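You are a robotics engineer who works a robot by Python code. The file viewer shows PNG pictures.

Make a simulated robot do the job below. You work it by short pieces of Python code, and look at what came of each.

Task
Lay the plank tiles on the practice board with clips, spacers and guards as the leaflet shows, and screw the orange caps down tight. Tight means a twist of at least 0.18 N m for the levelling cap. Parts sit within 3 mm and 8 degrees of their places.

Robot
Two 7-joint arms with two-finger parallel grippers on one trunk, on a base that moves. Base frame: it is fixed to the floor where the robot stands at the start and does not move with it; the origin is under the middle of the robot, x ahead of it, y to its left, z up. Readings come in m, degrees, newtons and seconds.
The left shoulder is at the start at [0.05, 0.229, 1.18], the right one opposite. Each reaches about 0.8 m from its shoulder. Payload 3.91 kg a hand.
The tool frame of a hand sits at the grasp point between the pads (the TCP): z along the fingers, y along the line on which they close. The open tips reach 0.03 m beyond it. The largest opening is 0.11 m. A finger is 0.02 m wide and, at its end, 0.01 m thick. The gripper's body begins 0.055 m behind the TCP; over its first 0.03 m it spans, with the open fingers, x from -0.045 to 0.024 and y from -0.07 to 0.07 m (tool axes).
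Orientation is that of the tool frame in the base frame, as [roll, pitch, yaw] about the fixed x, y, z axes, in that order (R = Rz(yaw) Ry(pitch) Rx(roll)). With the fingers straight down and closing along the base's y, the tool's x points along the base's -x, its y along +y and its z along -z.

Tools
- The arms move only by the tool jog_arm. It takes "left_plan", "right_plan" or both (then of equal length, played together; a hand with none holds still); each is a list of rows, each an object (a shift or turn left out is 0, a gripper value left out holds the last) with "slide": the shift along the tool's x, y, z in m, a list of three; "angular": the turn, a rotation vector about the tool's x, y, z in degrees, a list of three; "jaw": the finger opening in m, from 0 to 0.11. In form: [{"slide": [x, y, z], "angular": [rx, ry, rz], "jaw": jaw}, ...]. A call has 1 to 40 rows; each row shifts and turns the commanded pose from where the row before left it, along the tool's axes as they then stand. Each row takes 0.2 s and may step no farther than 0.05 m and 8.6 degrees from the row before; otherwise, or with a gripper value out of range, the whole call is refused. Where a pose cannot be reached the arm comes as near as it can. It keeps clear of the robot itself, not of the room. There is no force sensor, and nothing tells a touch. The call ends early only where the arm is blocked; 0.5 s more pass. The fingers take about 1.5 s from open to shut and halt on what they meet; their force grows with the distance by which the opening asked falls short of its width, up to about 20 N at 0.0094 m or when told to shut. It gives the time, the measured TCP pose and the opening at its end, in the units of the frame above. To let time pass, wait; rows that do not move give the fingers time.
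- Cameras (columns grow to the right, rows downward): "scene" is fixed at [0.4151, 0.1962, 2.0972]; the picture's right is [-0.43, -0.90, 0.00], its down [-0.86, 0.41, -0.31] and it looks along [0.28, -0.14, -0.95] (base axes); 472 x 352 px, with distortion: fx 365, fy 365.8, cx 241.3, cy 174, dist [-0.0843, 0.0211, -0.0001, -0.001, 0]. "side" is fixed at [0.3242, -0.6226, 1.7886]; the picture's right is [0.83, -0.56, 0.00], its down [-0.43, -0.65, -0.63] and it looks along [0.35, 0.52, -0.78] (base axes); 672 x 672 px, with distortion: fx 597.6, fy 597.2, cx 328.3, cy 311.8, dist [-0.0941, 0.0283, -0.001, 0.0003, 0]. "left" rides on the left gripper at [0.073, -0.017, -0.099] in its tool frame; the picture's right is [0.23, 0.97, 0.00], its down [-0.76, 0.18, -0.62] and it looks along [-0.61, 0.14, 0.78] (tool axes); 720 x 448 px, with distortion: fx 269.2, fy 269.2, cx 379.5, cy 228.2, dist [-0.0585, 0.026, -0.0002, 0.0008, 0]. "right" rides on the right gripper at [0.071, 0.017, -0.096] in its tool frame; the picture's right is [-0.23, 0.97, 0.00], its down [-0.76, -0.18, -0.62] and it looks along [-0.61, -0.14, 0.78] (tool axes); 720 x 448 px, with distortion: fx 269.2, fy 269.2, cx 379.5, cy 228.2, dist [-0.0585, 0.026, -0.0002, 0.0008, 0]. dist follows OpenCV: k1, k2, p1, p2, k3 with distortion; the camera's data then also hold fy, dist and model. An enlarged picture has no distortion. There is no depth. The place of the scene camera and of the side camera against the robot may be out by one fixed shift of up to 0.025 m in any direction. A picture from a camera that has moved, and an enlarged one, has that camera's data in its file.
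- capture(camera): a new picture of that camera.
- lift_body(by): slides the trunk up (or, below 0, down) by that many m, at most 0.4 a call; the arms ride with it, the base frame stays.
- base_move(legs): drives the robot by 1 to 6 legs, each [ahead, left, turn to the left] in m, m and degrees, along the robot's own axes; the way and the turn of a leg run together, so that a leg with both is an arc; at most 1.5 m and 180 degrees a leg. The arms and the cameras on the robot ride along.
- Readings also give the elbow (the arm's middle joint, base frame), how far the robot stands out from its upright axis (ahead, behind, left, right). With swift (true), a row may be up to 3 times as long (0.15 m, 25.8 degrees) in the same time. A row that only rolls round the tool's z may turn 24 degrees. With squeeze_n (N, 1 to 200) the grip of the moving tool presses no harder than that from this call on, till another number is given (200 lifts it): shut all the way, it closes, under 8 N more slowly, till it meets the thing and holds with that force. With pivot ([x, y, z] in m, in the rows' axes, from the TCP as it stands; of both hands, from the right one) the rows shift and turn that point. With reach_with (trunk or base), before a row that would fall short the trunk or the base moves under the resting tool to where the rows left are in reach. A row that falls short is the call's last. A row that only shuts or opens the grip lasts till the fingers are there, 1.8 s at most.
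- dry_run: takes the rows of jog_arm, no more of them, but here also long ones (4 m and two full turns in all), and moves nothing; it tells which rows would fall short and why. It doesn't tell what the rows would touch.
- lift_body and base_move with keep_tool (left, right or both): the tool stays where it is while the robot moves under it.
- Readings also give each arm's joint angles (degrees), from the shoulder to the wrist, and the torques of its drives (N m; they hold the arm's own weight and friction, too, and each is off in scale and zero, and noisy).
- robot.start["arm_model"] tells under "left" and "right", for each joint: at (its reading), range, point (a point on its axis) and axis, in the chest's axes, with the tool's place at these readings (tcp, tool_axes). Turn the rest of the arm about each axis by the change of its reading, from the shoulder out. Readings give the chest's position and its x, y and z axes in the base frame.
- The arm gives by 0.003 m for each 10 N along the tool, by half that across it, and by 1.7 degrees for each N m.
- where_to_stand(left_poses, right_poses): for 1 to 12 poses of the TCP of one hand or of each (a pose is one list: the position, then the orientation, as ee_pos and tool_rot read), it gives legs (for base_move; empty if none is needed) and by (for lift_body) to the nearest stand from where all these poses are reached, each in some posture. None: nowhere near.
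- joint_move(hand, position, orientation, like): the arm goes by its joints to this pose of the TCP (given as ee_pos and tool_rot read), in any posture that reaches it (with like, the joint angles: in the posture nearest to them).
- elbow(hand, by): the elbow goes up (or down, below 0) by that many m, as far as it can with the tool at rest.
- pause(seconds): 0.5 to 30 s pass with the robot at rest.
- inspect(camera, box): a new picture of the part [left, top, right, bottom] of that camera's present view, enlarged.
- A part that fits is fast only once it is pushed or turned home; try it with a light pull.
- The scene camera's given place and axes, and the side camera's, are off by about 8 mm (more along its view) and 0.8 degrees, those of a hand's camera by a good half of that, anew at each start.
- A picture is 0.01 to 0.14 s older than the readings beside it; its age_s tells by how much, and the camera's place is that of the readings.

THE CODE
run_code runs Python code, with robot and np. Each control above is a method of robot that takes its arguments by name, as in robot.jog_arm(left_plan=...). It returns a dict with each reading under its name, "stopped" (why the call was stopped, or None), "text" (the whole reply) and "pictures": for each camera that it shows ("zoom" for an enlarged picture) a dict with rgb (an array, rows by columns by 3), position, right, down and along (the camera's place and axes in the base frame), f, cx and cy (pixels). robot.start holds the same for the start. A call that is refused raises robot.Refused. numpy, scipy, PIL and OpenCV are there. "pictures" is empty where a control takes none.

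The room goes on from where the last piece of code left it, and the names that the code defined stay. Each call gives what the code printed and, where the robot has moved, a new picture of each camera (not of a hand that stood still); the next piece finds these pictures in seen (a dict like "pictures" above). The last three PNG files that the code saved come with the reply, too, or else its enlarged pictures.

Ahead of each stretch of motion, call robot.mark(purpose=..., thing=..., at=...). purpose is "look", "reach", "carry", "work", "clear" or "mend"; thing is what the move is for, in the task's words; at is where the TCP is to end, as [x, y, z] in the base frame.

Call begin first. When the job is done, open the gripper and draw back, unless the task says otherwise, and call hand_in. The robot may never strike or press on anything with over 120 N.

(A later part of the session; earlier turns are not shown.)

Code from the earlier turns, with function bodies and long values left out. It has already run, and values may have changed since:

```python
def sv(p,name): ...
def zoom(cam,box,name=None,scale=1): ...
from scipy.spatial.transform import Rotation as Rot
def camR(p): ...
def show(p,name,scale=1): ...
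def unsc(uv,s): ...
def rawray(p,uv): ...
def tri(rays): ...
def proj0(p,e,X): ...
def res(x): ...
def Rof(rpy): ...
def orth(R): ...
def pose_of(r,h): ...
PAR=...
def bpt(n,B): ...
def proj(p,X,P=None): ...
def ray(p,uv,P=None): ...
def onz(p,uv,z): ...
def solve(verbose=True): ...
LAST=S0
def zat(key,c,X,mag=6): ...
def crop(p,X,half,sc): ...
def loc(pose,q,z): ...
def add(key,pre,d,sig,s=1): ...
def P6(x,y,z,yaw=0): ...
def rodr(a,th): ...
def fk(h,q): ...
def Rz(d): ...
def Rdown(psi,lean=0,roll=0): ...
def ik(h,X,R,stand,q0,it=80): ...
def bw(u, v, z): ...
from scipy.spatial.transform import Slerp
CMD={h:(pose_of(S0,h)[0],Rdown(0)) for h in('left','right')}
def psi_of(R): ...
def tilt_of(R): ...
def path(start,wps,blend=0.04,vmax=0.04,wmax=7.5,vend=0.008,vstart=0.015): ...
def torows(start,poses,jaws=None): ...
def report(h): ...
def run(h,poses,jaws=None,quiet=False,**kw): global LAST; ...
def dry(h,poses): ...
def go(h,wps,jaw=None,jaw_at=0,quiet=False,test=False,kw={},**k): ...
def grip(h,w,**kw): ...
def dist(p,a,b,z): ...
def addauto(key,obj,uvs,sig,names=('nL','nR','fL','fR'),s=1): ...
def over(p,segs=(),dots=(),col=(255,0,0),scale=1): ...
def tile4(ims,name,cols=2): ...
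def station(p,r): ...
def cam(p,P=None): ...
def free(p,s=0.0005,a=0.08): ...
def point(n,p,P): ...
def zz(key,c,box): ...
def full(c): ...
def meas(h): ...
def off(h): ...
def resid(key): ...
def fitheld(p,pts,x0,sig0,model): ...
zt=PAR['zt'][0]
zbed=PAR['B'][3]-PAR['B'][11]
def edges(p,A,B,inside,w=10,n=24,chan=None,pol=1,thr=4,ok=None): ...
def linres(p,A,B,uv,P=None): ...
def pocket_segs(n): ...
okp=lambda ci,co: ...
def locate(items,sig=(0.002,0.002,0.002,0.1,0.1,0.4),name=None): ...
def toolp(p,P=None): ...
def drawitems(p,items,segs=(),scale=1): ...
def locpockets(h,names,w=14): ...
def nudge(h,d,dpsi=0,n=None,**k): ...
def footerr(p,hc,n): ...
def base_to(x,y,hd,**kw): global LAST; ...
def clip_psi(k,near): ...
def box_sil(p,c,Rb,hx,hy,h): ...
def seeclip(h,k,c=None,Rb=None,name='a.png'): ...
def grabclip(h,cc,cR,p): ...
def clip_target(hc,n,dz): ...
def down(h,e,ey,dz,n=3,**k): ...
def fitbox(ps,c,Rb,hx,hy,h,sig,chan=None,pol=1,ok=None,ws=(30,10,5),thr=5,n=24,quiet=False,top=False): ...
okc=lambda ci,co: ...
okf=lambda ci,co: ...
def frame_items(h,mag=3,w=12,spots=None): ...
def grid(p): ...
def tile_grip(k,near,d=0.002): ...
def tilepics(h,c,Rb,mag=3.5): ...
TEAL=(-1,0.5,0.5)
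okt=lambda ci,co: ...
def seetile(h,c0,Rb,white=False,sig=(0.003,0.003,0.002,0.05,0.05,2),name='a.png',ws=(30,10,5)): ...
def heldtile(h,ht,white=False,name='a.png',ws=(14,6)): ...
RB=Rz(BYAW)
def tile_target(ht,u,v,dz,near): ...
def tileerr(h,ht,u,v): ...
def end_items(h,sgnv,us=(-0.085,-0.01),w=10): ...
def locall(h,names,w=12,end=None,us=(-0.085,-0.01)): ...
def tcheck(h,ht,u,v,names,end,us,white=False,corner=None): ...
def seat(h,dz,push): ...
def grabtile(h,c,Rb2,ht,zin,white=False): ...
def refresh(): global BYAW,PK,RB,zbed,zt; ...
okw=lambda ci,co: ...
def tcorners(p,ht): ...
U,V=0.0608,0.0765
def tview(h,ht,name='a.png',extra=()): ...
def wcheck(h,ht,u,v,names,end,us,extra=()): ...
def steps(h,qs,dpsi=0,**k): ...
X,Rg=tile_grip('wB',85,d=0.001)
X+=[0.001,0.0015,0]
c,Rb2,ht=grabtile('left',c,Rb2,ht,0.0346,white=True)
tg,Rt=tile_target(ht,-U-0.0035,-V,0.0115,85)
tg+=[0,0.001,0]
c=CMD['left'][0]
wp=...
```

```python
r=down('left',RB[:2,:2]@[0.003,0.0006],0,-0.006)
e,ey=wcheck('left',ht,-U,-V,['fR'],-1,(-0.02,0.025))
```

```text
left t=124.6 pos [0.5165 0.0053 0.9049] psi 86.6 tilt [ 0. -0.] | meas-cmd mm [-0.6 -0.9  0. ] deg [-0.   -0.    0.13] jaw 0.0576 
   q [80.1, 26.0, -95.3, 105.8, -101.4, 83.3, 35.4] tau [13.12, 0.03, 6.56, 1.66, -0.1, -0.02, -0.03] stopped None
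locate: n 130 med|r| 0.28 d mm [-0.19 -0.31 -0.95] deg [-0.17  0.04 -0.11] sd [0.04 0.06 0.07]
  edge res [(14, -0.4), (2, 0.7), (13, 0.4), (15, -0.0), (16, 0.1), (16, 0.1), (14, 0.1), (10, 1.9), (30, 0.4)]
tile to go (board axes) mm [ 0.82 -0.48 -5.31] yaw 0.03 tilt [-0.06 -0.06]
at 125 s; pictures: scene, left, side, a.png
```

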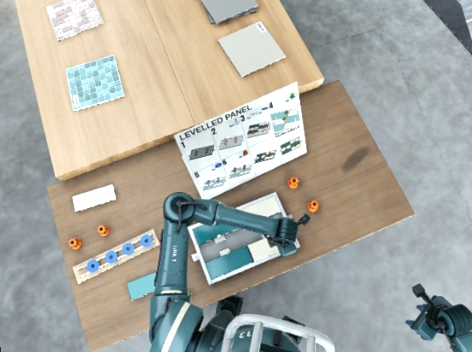

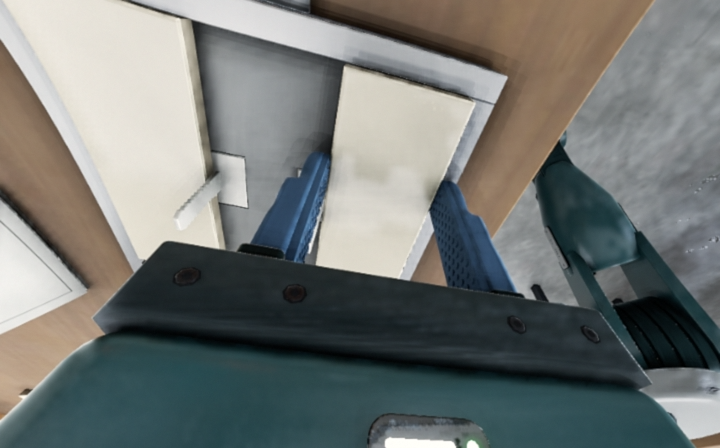

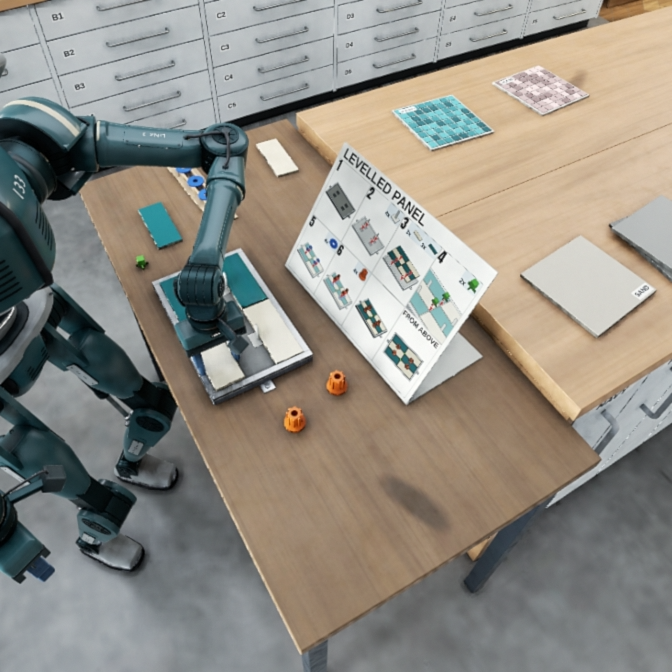

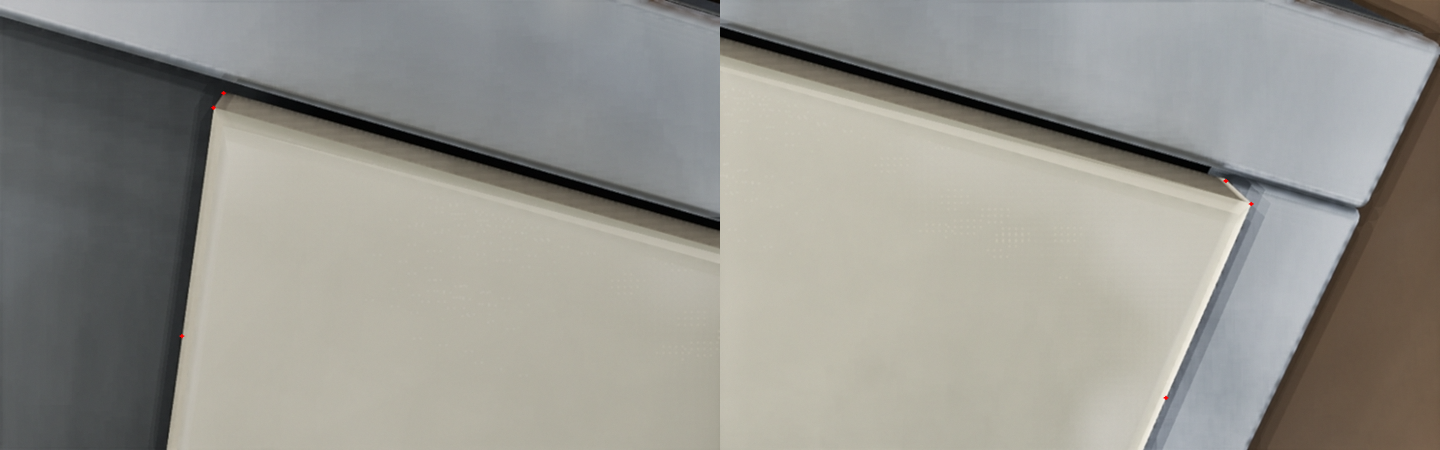

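```python
r=steps('left',[(1.1,0,0),(1.1,0,-0.8),(1.1,0,-2.0)])
e,ey=wcheck('left',ht,-U,-V,['fR'],-1,(-0.02,0.025))
```

```text
left t=125.5 pos [0.5181 0.0061 0.902 ] psi 86.6 tilt [ 0. -0.] | meas-cmd mm [-0.1 -0.  -0.9] deg [-0.   -0.    0.13] jaw 0.0576 
   q [79.9, 26.2, -95.4, 105.5, -101.6, 83.1, 35.1] tau [13.11, -0.67, 6.46, 0.93, -0.11, 0.02, -0.1] stopped None
locate: n 126 med|r| 0.33 d mm [ 0.16 -0.8  -0.05] deg [-0.14  0.03 -0.09] sd [0.04 0.07 0.07]
  edge res [(14, -0.4), (1, -3.6), (13, 0.3), (11, -0.1), (16, 0.2), (16, 0.1), (15, 0.2), (10, 1.8), (30, 0.5)]
tile to go (board axes) mm [-0.99 -0.62 -2.93] yaw -0.03 tilt [-0.04 -0.09]
at 126 s; pictures: scene, side, a.png
```

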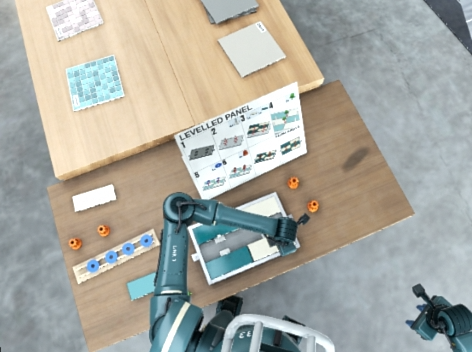

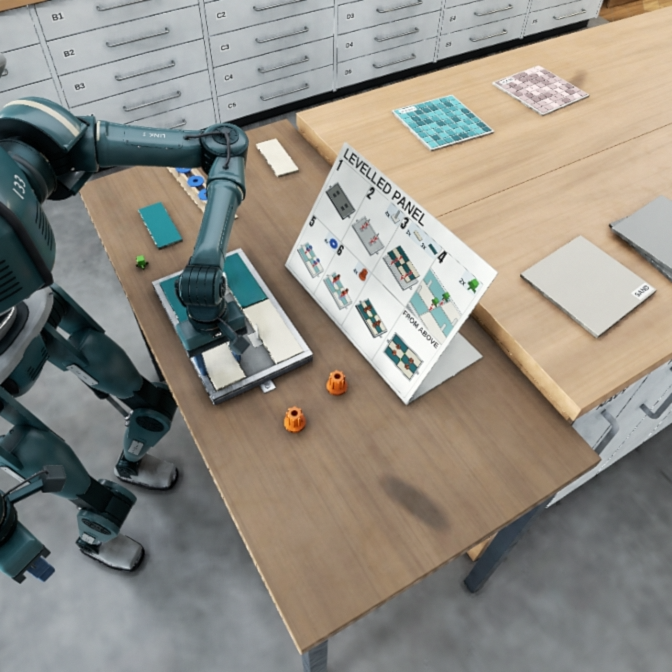

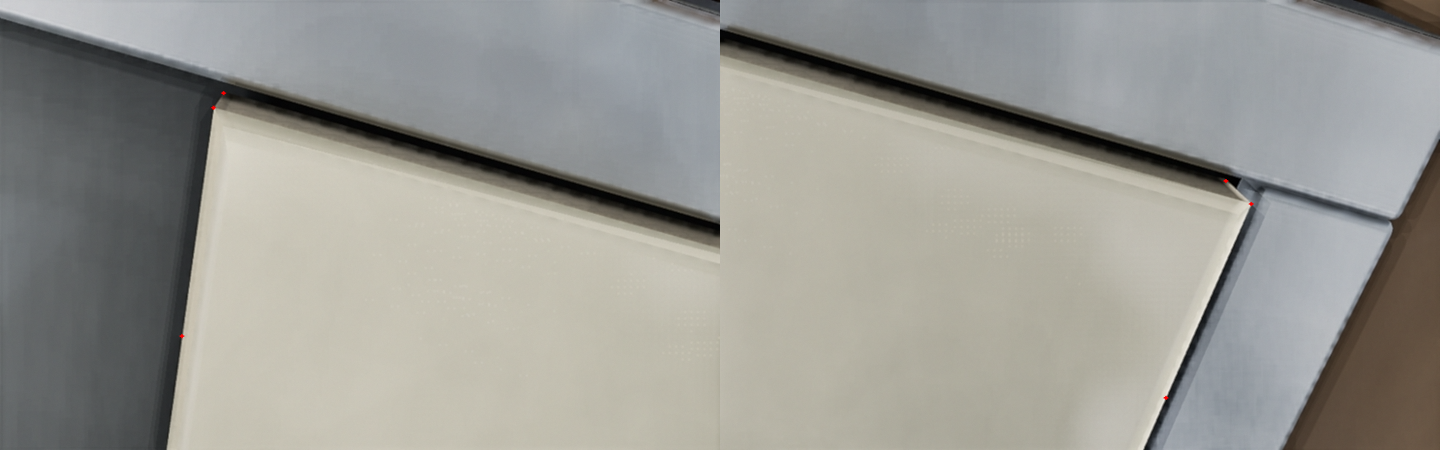

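```python
r=steps('left',[(-1.0,-0.7,-0.2),(-1.7,-1.4,-0.6),(-1.7,-1.4,-1.3)])
e,ey=wcheck('left',ht,-U,-V,['fR'],-1,(-0.02,0.025))
```

```text
left t=126.2 pos [0.5169 0.0044 0.9019] psi 86.5 tilt [0.11 0.09] | meas-cmd mm [ 0.5 -0.4  0.3] deg [ 0.09 -0.11  0.03] jaw 0.0576 
   q [79.8, 25.9, -95.5, 105.4, -101.6, 83.2, 35.2] tau [13.23, -0.39, 6.83, 1.16, 0.02, -0.15, -0.05] stopped None
locate: n 130 med|r| 0.26 d mm [-0.42  0.39 -0.41] deg [-0.11  0.1  -0.1 ] sd [0.04 0.06 0.07]
  edge res [(14, -0.4), (13, 0.2), (16, -0.1), (16, 0.2), (16, 0.1), (14, 0.2), (11, 1.8), (30, 0.3)]
tile to go (board axes) mm [ 0.66  0.   -2.58] yaw 0.08 tilt [-0.09 -0.14]
at 126 s; pictures: scene, side, a.png
```

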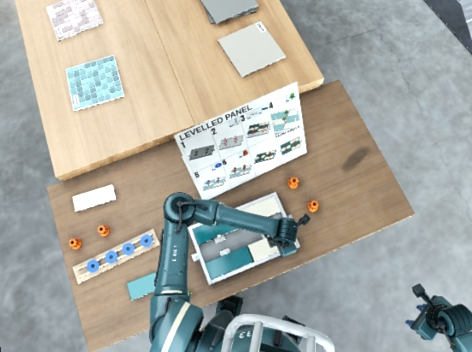

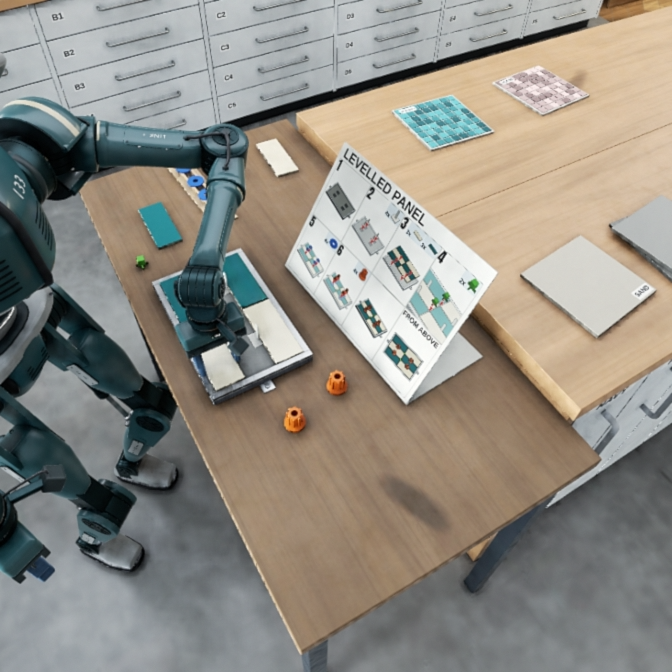

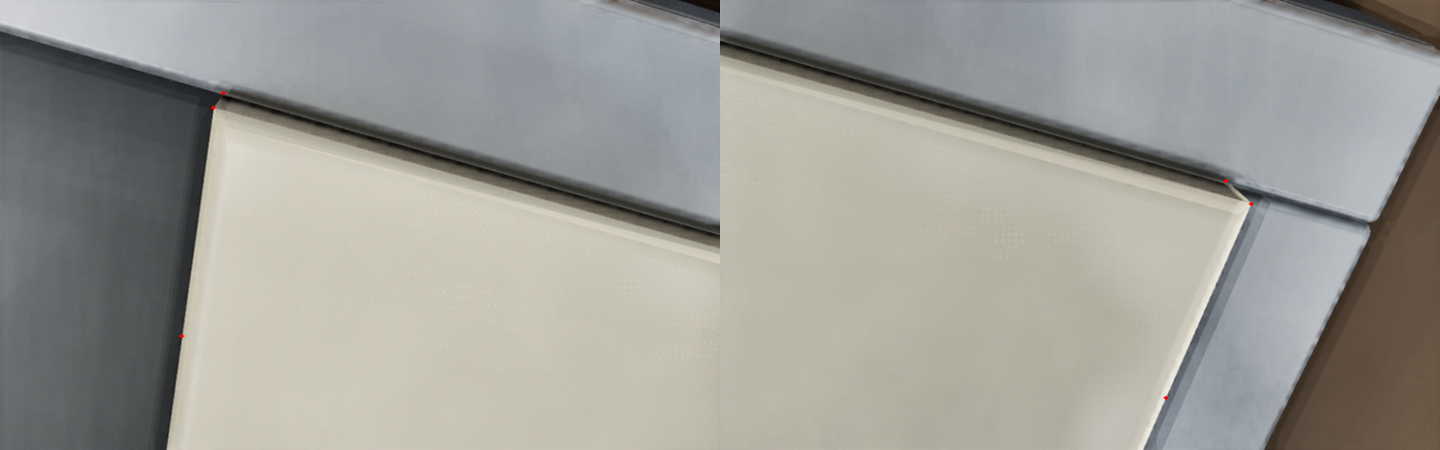

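```python
robot.mark(purpose='clear',thing='white tile',at=[0.52,0.005,0.97])
r=grip('left',0.074,quiet=True)
X,Rg=tile_grip('wC',85,d=0.001); X+=[0.001,0.002,0]; c=CMD['left'][0]
robot.mark(purpose='reach',thing='white tile',at=[float(a) for a in X])
wp=[(np.r_[c[:2],0.975],CMD['left'][1]),(np.array([0.65,0.18,0.975]),Rdown(85)),(np.array([0.77,0.38,0.965]),Rdown(84)),(np.r_[X[:2],0.94],Rg),(X,Rg)]
r=go('left',wp,blend=[0.025,0.1,0.08,0.025],vend=0.005)
c,Rb2,ht=seetile('left',np.r_[PAR['wC'][:2],zt],Rz(np.degrees(PAR['wC'][2])),white=True,name=None)
tile4([zat('sa','side',bw(0,-0.07,zbed+0.01))['rgb'],zat('sb','side',bw(0,0.07,zbed+0.01))['rgb']],'a.png')
```

```text
left t=132.0 pos [0.9402 0.4976 0.8841] psi 82.3 tilt [-0.21 -0.07] | meas-cmd mm [ 0.5 -0.9 -2.3] deg [-0.07  0.21 -0.05] jaw 0.0735 
   q [73.0, 86.9, -95.0, 57.2, -78.3, 71.3, -81.4] tau [5.38, 4.87, 4.88, -0.82, 0.03, -0.06, -0.04] stopped None
fitbox n [16, 60, 12, 32, 34, 31, 36] med 0.06 d mm [-0.49  0.55  0.06] deg [ 0.   -0.   -0.04]
tile in tool mm [-23.07   1.66  34.78] yaw err 0.04 tilt [-0. -0.] world [0.9414 0.5209 0.8497]
at 132 s; pictures: scene, left, side, a.png
```

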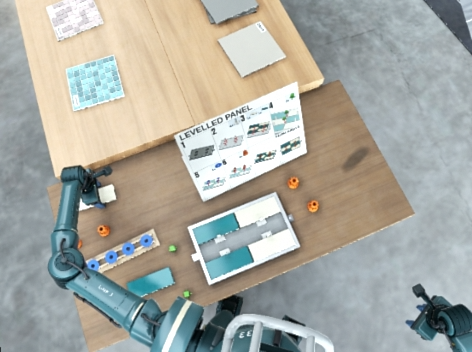

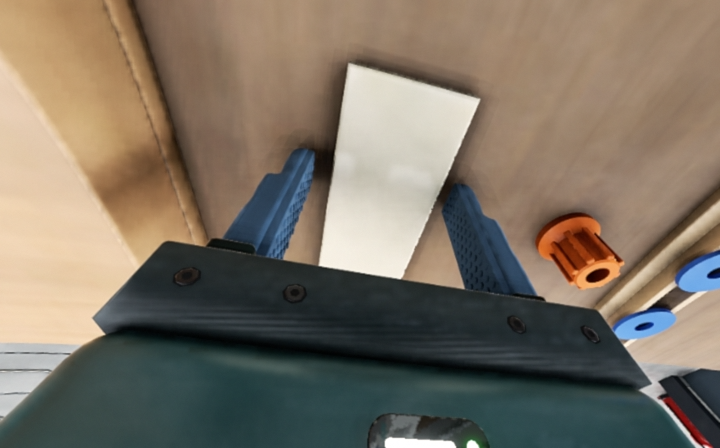

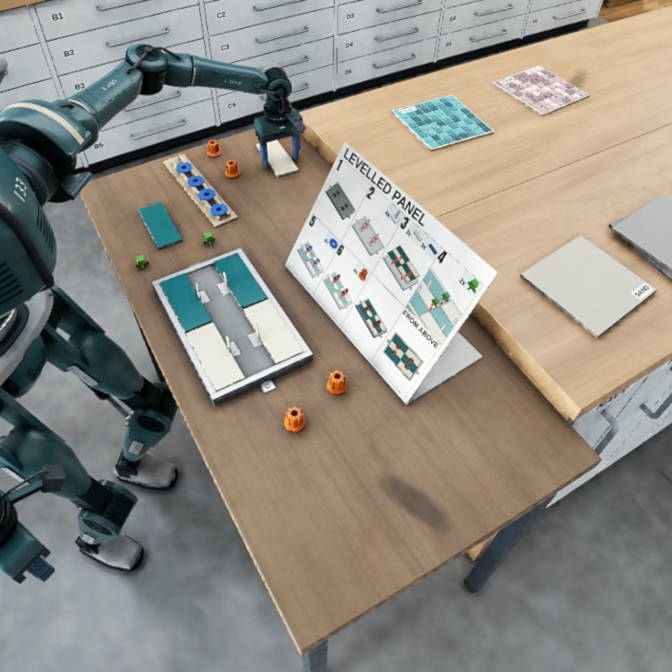

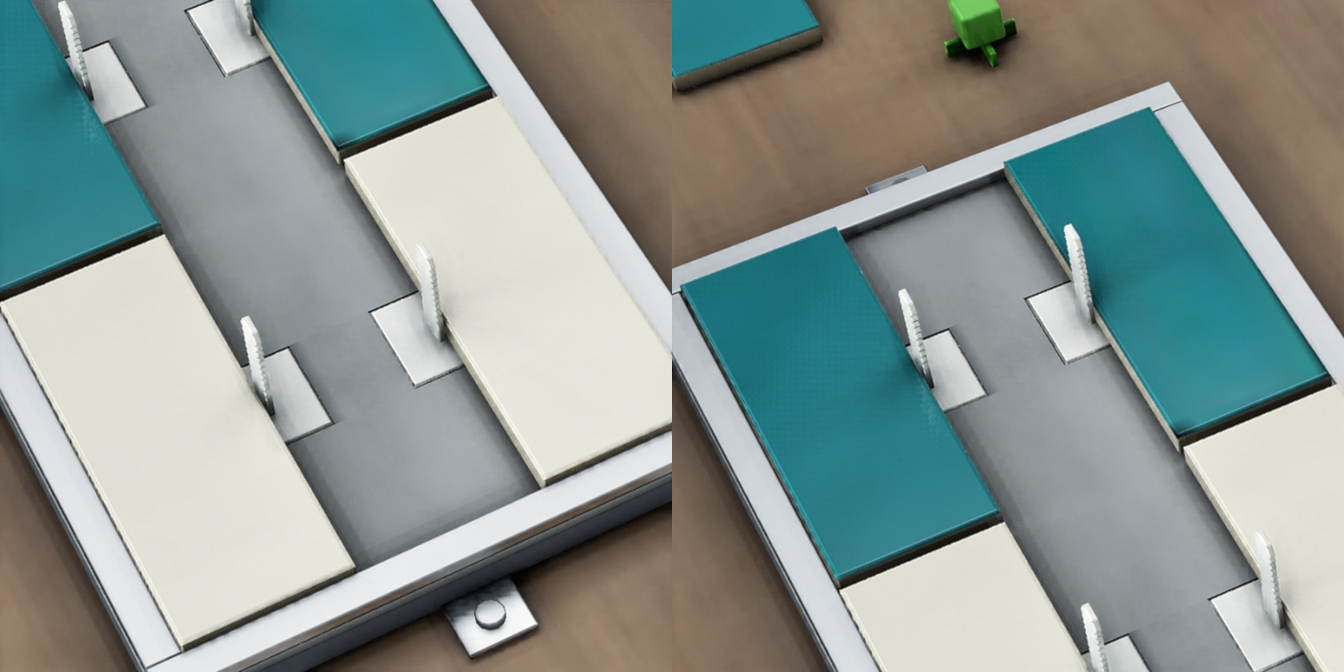

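```python
c,Rb2,ht=grabtile('left',c,Rb2,ht,0.0352,white=True)
assert 0.055<LAST['left_gripper_width']<0.059 and 0.033<ht[0][2]<0.0364
ZS=0.0445
def tpose(ht,u,v,dz,roll=0):
    Rt=RB@Rot.from_euler('y',roll,degrees=True).as_matrix(); R=orth(Rt@ht[1].T)
    return bw(u,v,zbed+dz)-R@ht[0],R
tg,Rt=tpose(ht,-0.0015,V,ZS+0.014,12); tg+=[0,0.001,0]; c=CMD['left'][0]
robot.mark(purpose='carry',thing='white tile',at=[float(a) for a in tpose(ht,0,V,0.004)[0]])
wp=[(np.r_[c[:2],0.96],CMD['left'][1]),(np.array([0.75,0.37,0.98]),Rdown(84)),(np.array([0.64,0.21,0.985]),orth(Rt+Rdown(86))),(tg+[0,0,0.022],Rt),(tg,Rt)]
go('left',wp,test=True,blend=[0.03,0.1,0.05,0.015],vmax=0.035)
r=go('left',wp,blend=[0.03,0.1,0.05,0.015],vend=0.004,vstart=0.008,vmax=0.035)
ps,items=locall('left',['fR','nR'],w=16); e,ey=tileerr('left',ht,0,V)
tview('left',ht,extra=[bw(0.0304,V,zbed+ZS),bw(-0.0304,V,zbed+ZS)])
```

```text
left t=133.3 pos [0.938  0.4977 0.8856] psi 82.3 tilt [-0.1   0.01] | meas-cmd mm [-0.1 -1.1 -1.2] deg [ 0.01  0.1  -0.05] jaw 0.0574 
   q [73.0, 87.5, -94.9, 58.5, -78.7, 71.2, -80.6] tau [5.65, 4.18, 5.07, -0.73, -0.01, -0.03, -0.05] stopped None
fitbox n [14, 60, 12, 28, 27, 26, 30] med 0.04 d mm [0.17 0.48 0.65] deg [-0.   -0.   -0.18]
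tile in tool mm [-24.11  -0.09  35.3 ] yaw err -0.20 tilt [-0. -0.] world [0.9416 0.5214 0.8504]
19 rows
every row is in reach
left t=137.6 pos [0.5927 0.1545 0.9587] psi 86.2 tilt [-11.99   0.7 ] | meas-cmd mm [-1.3 -0.1  0.5] deg [-0.11 -0.03 -0.29] jaw 0.0574 
   q [78.4, 62.6, -84.2, 124.2, -85.3, 86.0, 15.2] tau [10.0, 1.31, 6.31, 0.81, 0.17, -0.05, -0.08] stopped None
locate: n 51 med|r| 0.13 d mm [ 0.13 -0.01 -0.27] deg [ 0.15 -0.01  0.07] sd [0.27 2.   0.13]
  edge res [(16, 0.0), (16, -0.1), (13, -0.1), (6, 0.2)]
tile to go (board axes) mm [  2.5   -1.03 -58.29] yaw 0.17 tilt [11.94 -0.16]
at 138 s; pictures: scene, left, side, a.png
```

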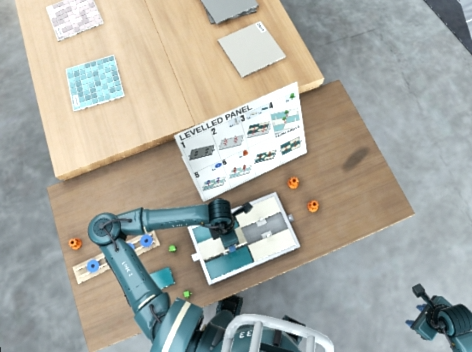

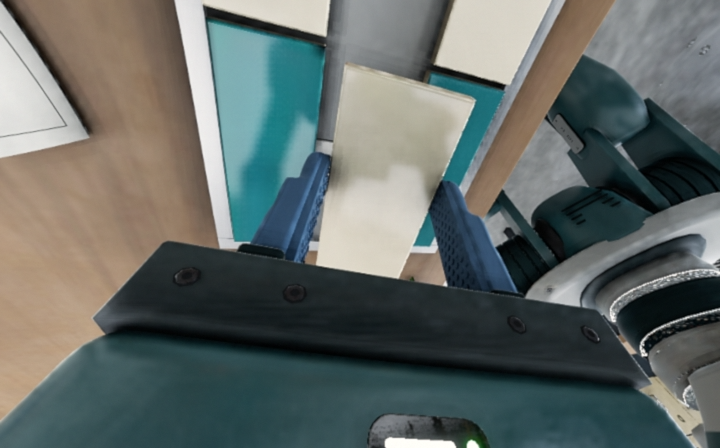

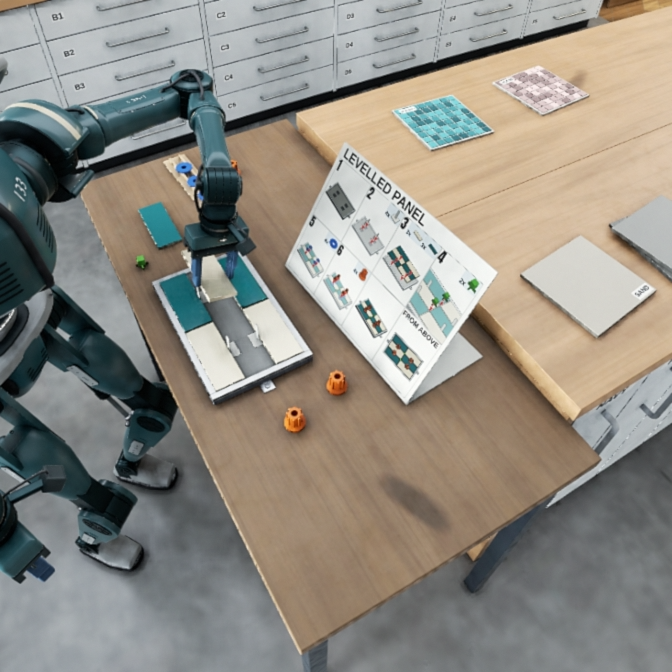

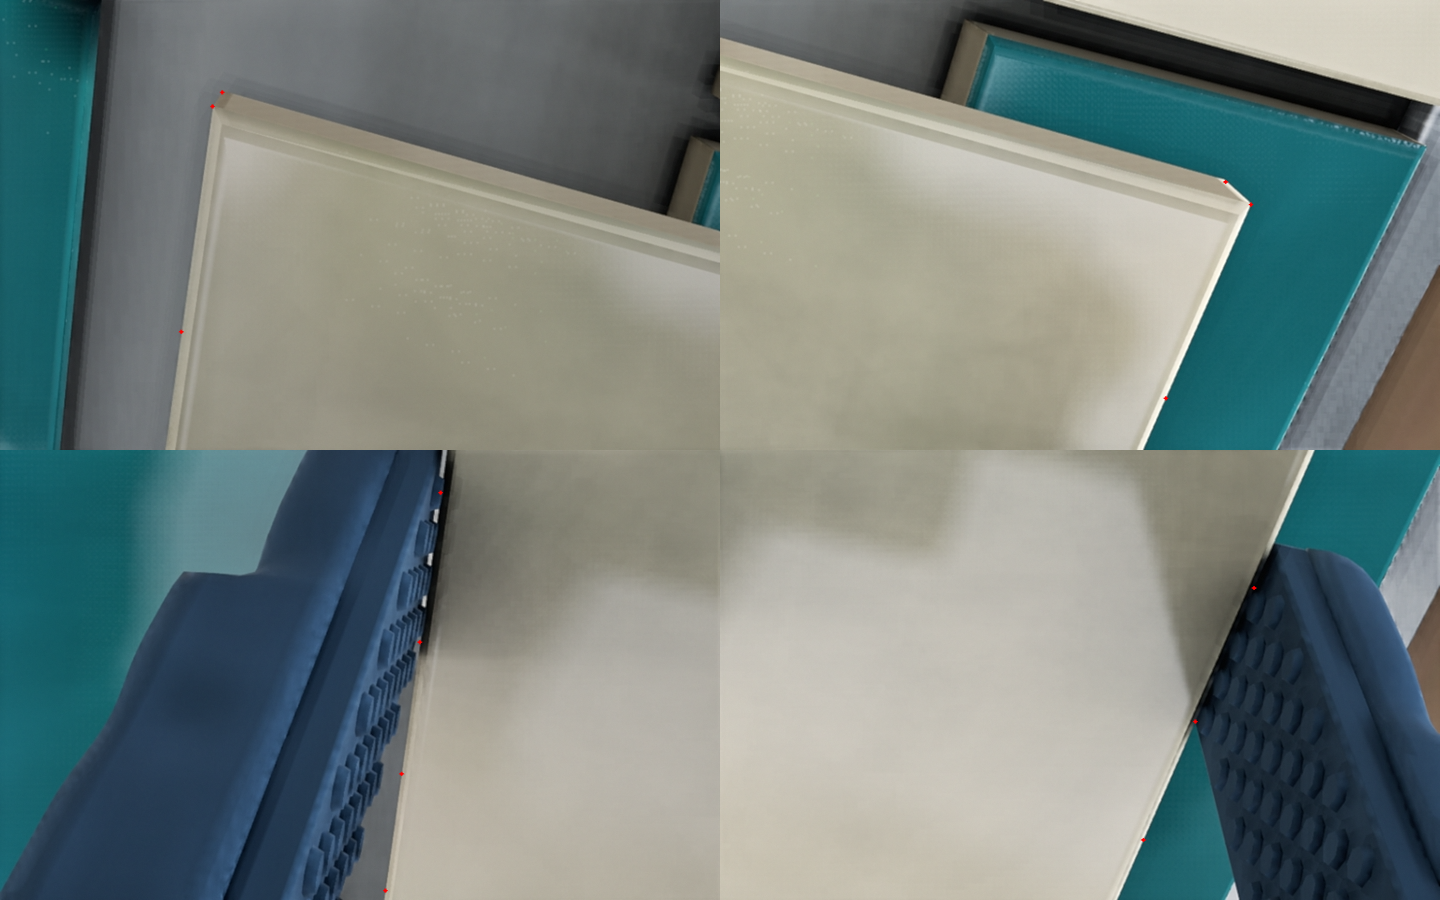

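```python
r=steps('left',[(0.3,-0.5,-4),(0.3,-0.5,-9),(0.4,-0.5,-12.8),(1.8,-0.5,-14.5),(2.9,-0.5,-16),(2.9,-0.5,-20),(2.9,-0.5,-24.8)])
def tealend(h,u0,u1,v,w=14):
    a=bw(u0,v,zbed+0.007); b=bw(u1,v,zbed+0.007); p=zat('te',h,(a+b)/2,3.5)
    return [(p,a,b,edges(p,a,b,bw((u0+u1)/2,0.07,zbed+0.007),w=w,n=30,chan=TEAL,thr=3,ok=okt))]
def locmid(h,w=12):
    pics,fit_=frame_items(h,w=w); it=fit_+tealend(h,0.036,0.086,0.0019)
    locate(it); print('  edge res',[(len(uv),float(np.median(linres(p,A,B,uv)).round(1))) for p,A,B,uv in it if len(uv)])
    ne=tealend(h,-0.086,-0.036,0.0014)[0]
    if len(ne[3]): print('  near teal end v mm',np.median([(RB.T@(onz(ne[0],u,zbed+0.007)-bw(0,0,0)))[1] for u in ne[3]]).round(4)*1e3)
locmid('left'); e,ey=tileerr('left',ht,0,V)
tview('left',ht,extra=[bw(0.0304,V,zbed+ZS-0.01),bw(-0.0304,V,zbed+ZS-0.01)])
show(zat('sb','side',bw(0,0.07,zbed+0.03)),'b.png')
```

```text
left t=139.4 pos [0.5961 0.1526 0.9338] psi 86.2 tilt [-11.99   0.7 ] | meas-cmd mm [-0.8 -1.3  0.4] deg [-0.11 -0.03 -0.29] jaw 0.0574 
   q [75.6, 62.1, -85.8, 122.6, -88.5, 83.5, 13.8] tau [9.67, 1.84, 5.99, 1.59, 0.05, -0.09, -0.01] stopped None
locate: n 79 med|r| 0.08 d mm [-0.06 -1.42 -0.33] deg [ 0.21 -0.01  0.07] sd [0.21 0.1  0.12]
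  edge res [(16, 0.1), (10, -0.1), (15, -0.1), (8, 0.1), (30, 0.0)]
  near teal end v mm 1.6
tile to go (board axes) mm [ -1.09   2.28 -34.07] yaw 0.18 tilt [11.87 -0.17]
at 139 s; pictures: scene, left, side, a.png, b.png
```

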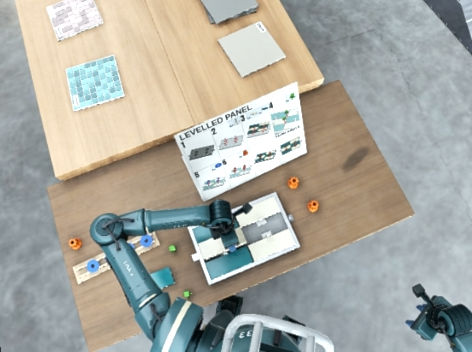

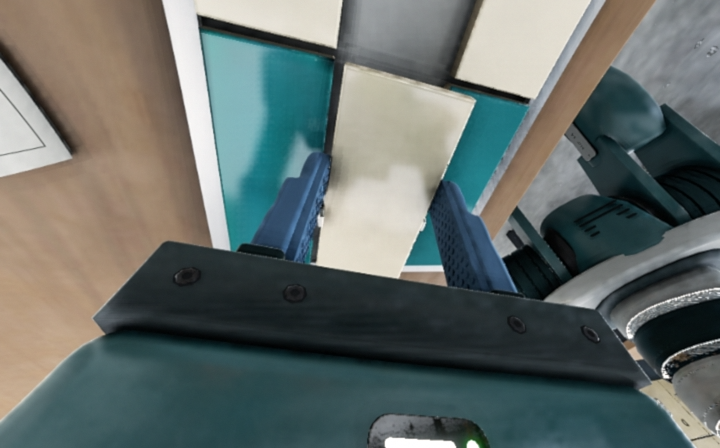

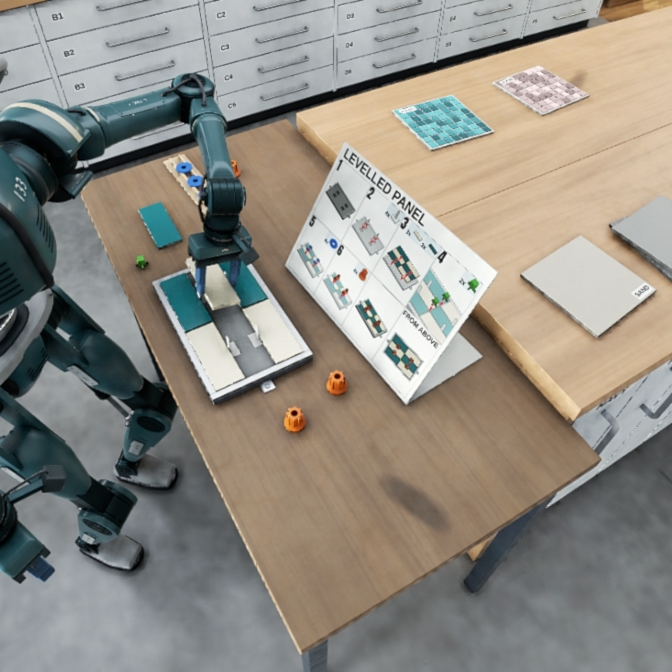

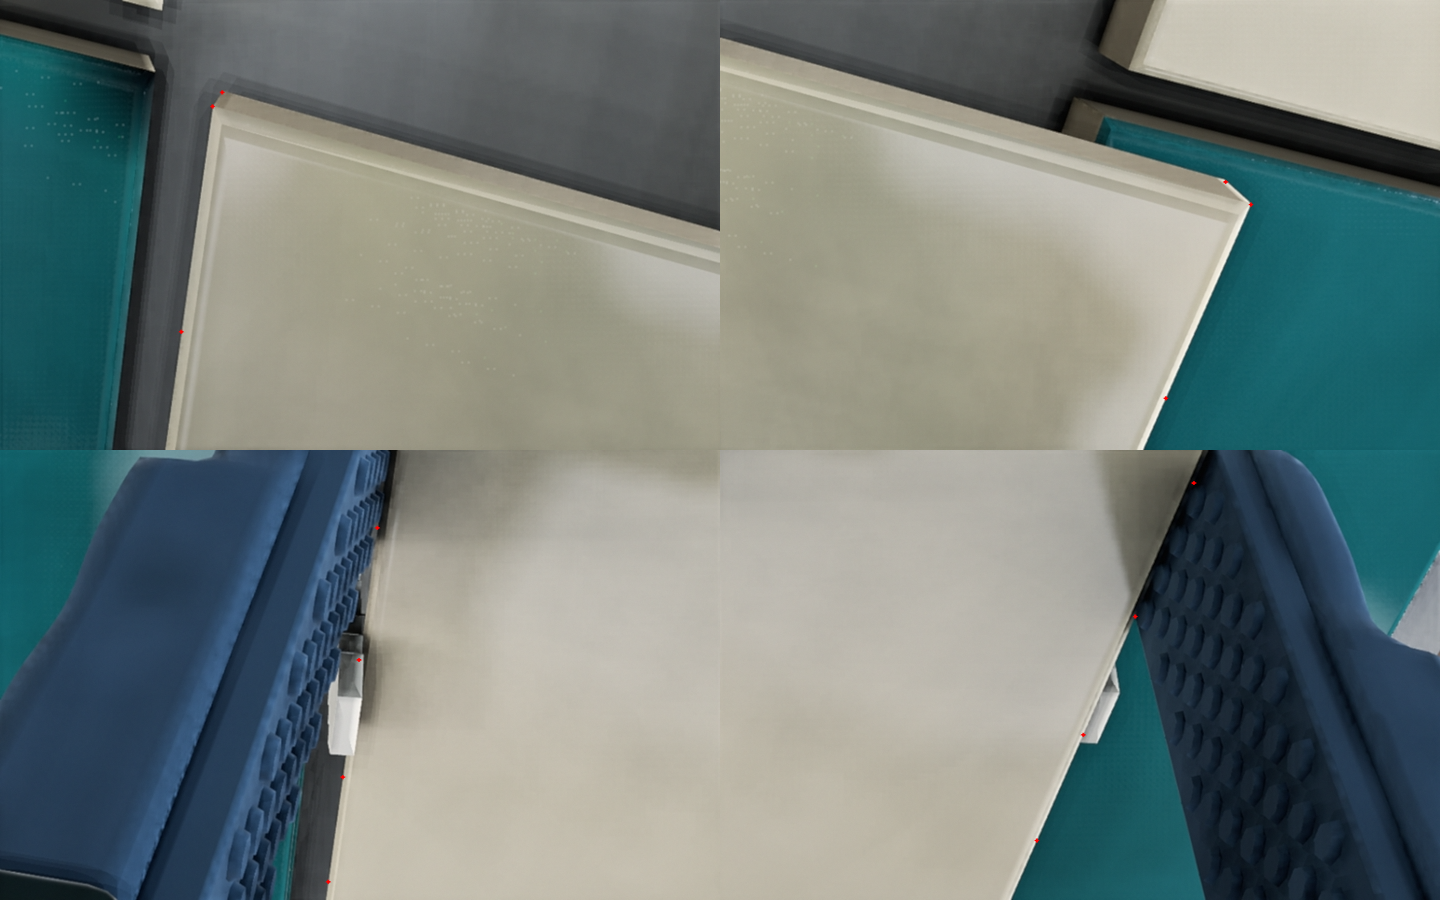

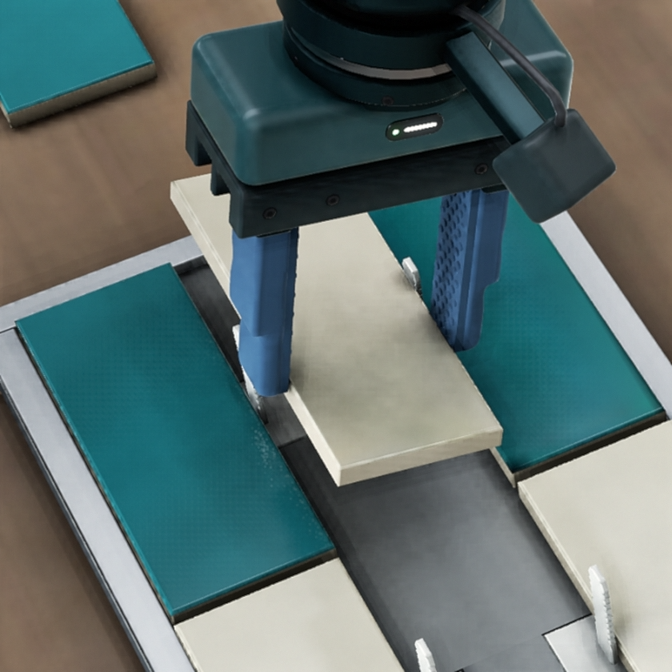

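```python
def unroll(h,ht,u0,v0,z0,v1,z1,roll0,n=6,k=0.7):
    p=full(h); t,R=toolp(p); o=t-CMD[h][0]
    Ra=CMD[h][1]; Rb_=tpose(ht,0,0,0,0)[1]; sl=Slerp([0,1],Rot.from_matrix(np.array([Ra,Rb_]))); poses=[]
    for i in range(1,n+1):
        s=0.5-0.5*np.cos(np.pi*i/n); Rr=sl(s).as_matrix()
        poses.append((bw(u0*(1-s),v0+(v1-v0)*s,zbed+z0+(z1-z0)*s)-Rr@ht[0]-o*(1-(1-k)*s),Rr))
    return run(h,poses)
r=unroll('left',ht,0.0011,V-0.0023,0.034,V-0.0006,0.024,12)
locmid('left'); e,ey=tileerr('left',ht,0,V)
tview('left',ht,extra=[bw(0.0304,V,zbed+ZS-0.01),bw(-0.0304,V,zbed+ZS-0.01)])
```

```text
left t=140.9 pos [0.5899 0.1542 0.9238] psi 86.5 tilt [-0.21 -0.09] | meas-cmd mm [ 1.4 -1.1 -0.5] deg [-0.07  0.07  0.01] jaw 0.0574 
   q [78.0, 59.8, -90.8, 129.7, -101.7, 85.1, 24.8] tau [9.23, 0.5, 5.97, 1.39, -0.07, -0.04, -0.07] stopped None
locate: n 86 med|r| 0.08 d mm [-0.65 -1.26 -0.16] deg [ 0.1  -0.   -0.05] sd [0.21 0.07 0.06]
  edge res [(16, 0.1), (16, -0.0), (15, -0.1), (9, 0.1), (30, -0.0)]
  near teal end v mm 1.5
tile to go (board axes) mm [ -1.03   0.75 -22.87] yaw 0.11 tilt [ 0.1  -0.03]
at 141 s; pictures: scene, left, side, a.png
```

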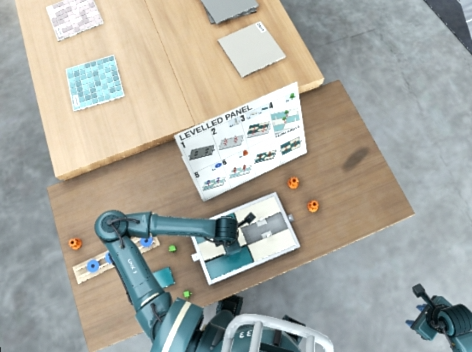

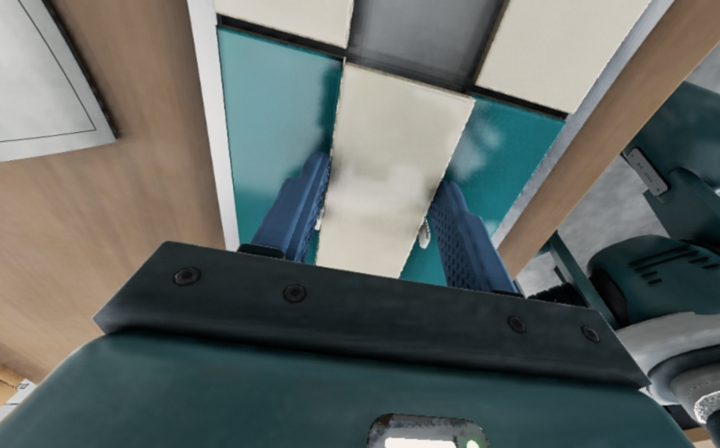

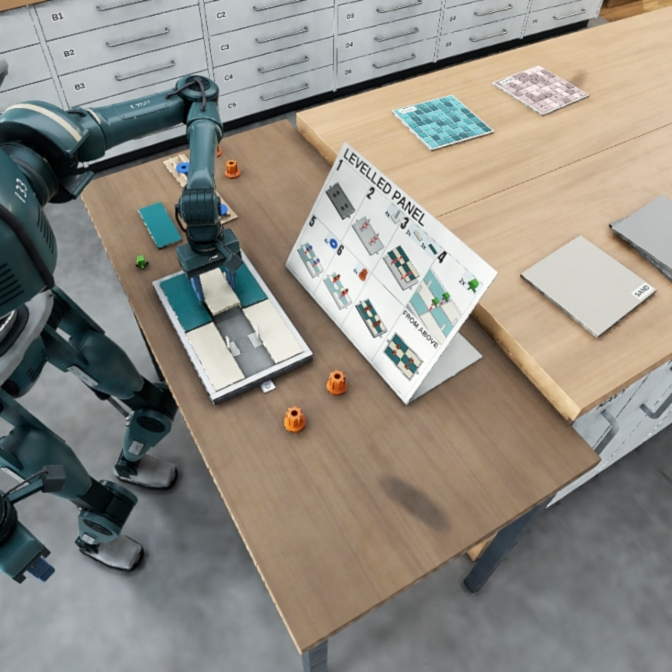

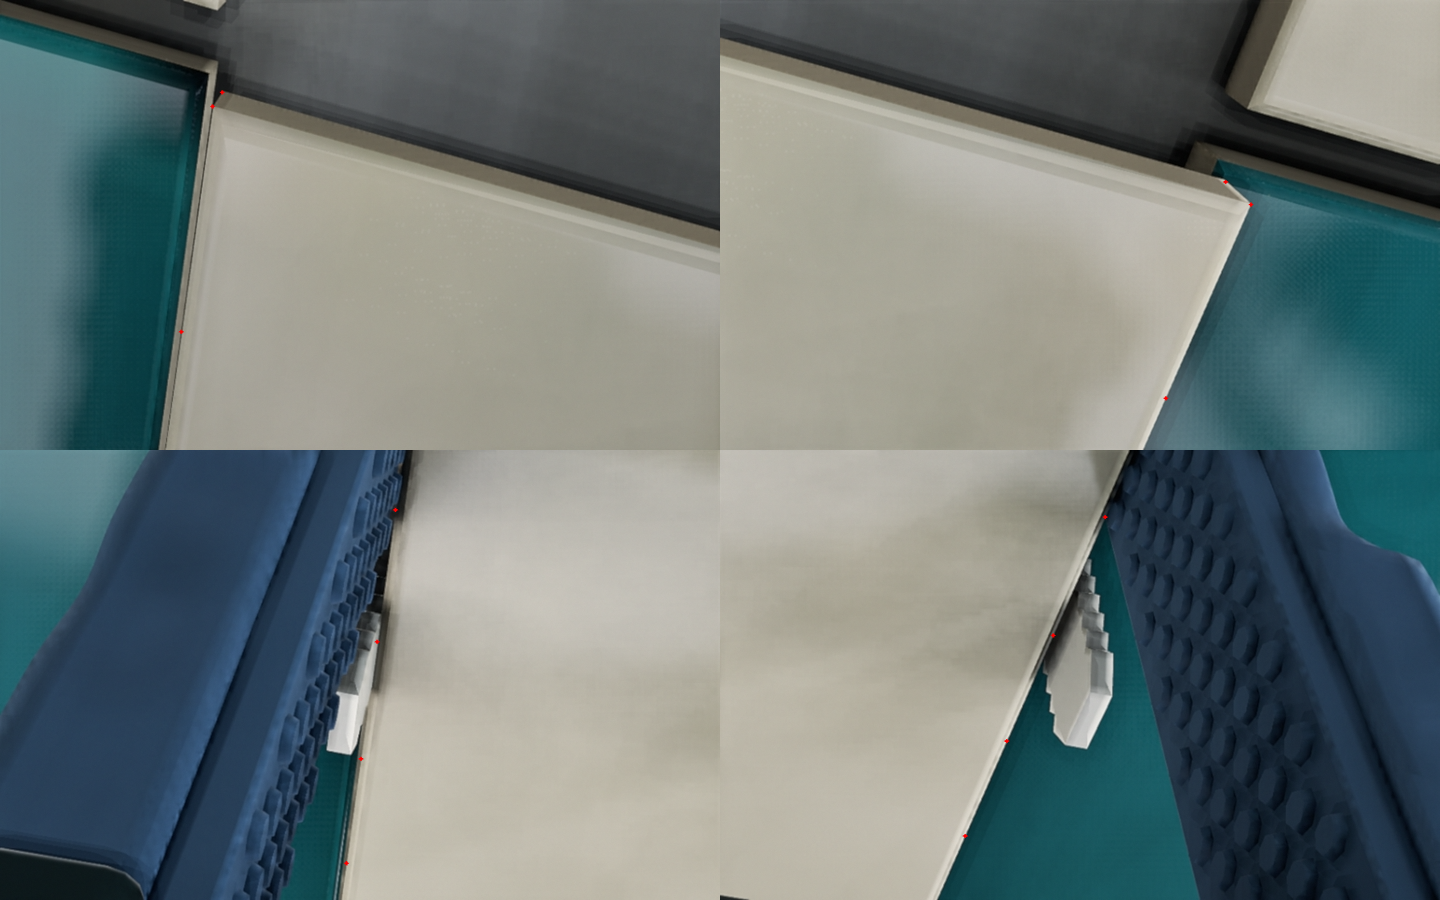

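```python
r=steps('left',[(-0.6,0.1,-2),(-0.7,0.2,-6),(-0.7,0.2,-10),(-0.7,0.2,-13.5),(-0.7,0.2,-16)],0.05)
locmid('left'); e,ey=tileerr('left',ht,0,V)
tview('left',ht)
```

```text
left t=142.3 pos [0.587  0.1553 0.9084] psi 86.5 tilt [-0.31 -0.18] | meas-cmd mm [-0.8 -0.3  0.1] deg [-0.16  0.17 -0.04] jaw 0.0574 
   q [76.1, 59.5, -91.9, 129.3, -104.1, 83.6, 25.0] tau [9.19, 0.45, 5.56, 1.29, -0.07, -0.09, -0.13] stopped None
locate: n 54 med|r| 0.10 d mm [-0.32  0.02 -0.11] deg [ 0.06 -0.   -0.01] sd [0.24 2.   0.06]
  edge res [(16, 0.0), (16, -0.0), (14, -0.0), (8, 0.1)]
tile to go (board axes) mm [ 0.49 -1.76 -8.02] yaw 0.11 tilt [0.14 0.06]
at 142 s; pictures: scene, left, side, a.png
```

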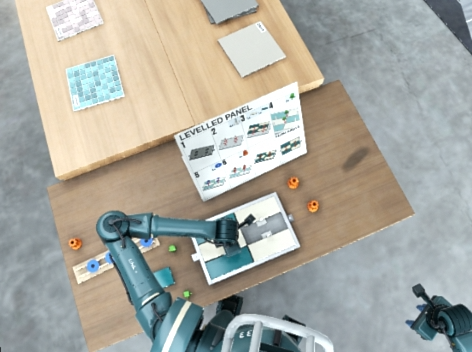

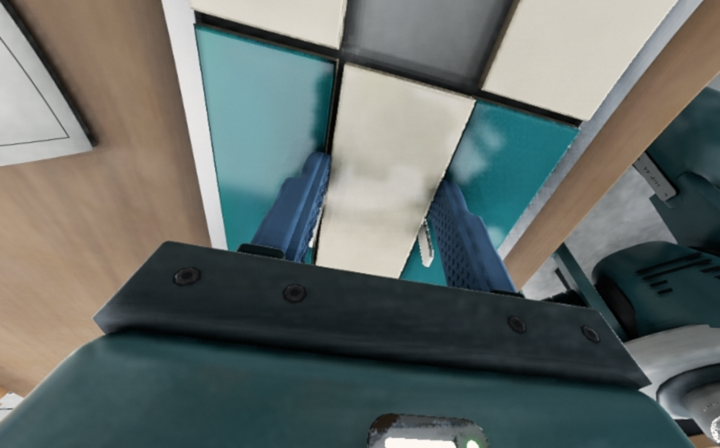

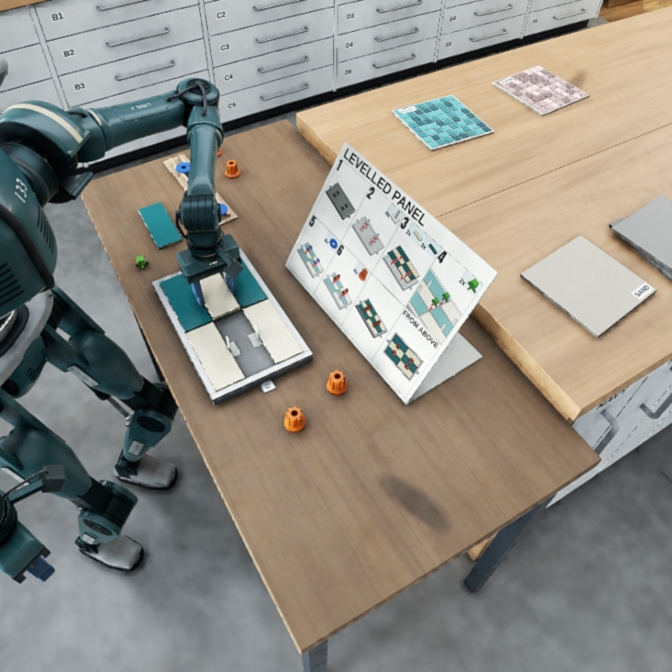

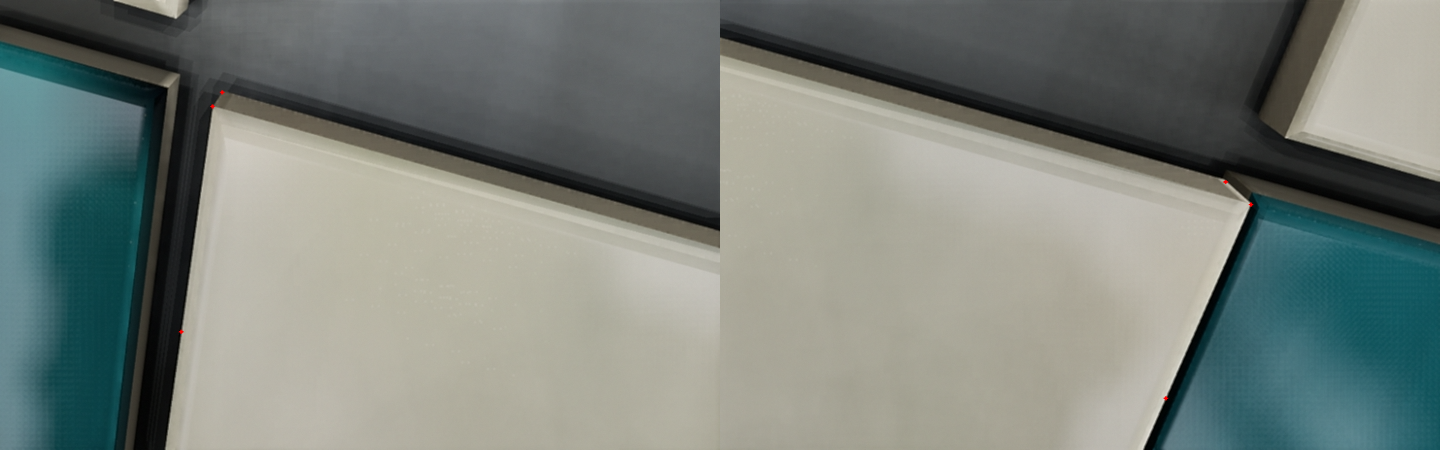

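```python
def locmid(h,w=12):
    pics,fit_=frame_items(h,w=w)
    for ww in (24,6):
        it=fit_+tealend(h,0.036,0.086,0.0019,ww)+tealend(h,-0.086,-0.036,0.0015,ww); locate(it)
    print('  edge res',[(len(uv),float(np.median(linres(p,A,B,uv)).round(1))) for p,A,B,uv in it if len(uv)]); return it
it=locmid('left'); e,ey=tileerr('left',ht,0,V)
tile4([drawitems(q[0],it) for q in it[-2:]],'a.png')
```

```text
locate: n 116 med|r| 0.07 d mm [-0.48 -2.13 -0.11] deg [ 0.07 -0.01 -0.  ] sd [0.19 0.03 0.05]
locate: n 116 med|r| 0.08 d mm [-0.48 -2.13 -0.11] deg [ 0.07 -0.01 -0.01] sd [0.19 0.03 0.05]
  edge res [(16, 0.1), (16, -0.0), (13, -0.1), (11, 0.0), (30, 0.0), (30, -0.0)]
tile to go (board axes) mm [ 0.5   0.38 -8.03] yaw 0.11 tilt [0.13 0.05]
at 142 s; pictures: a.png
```

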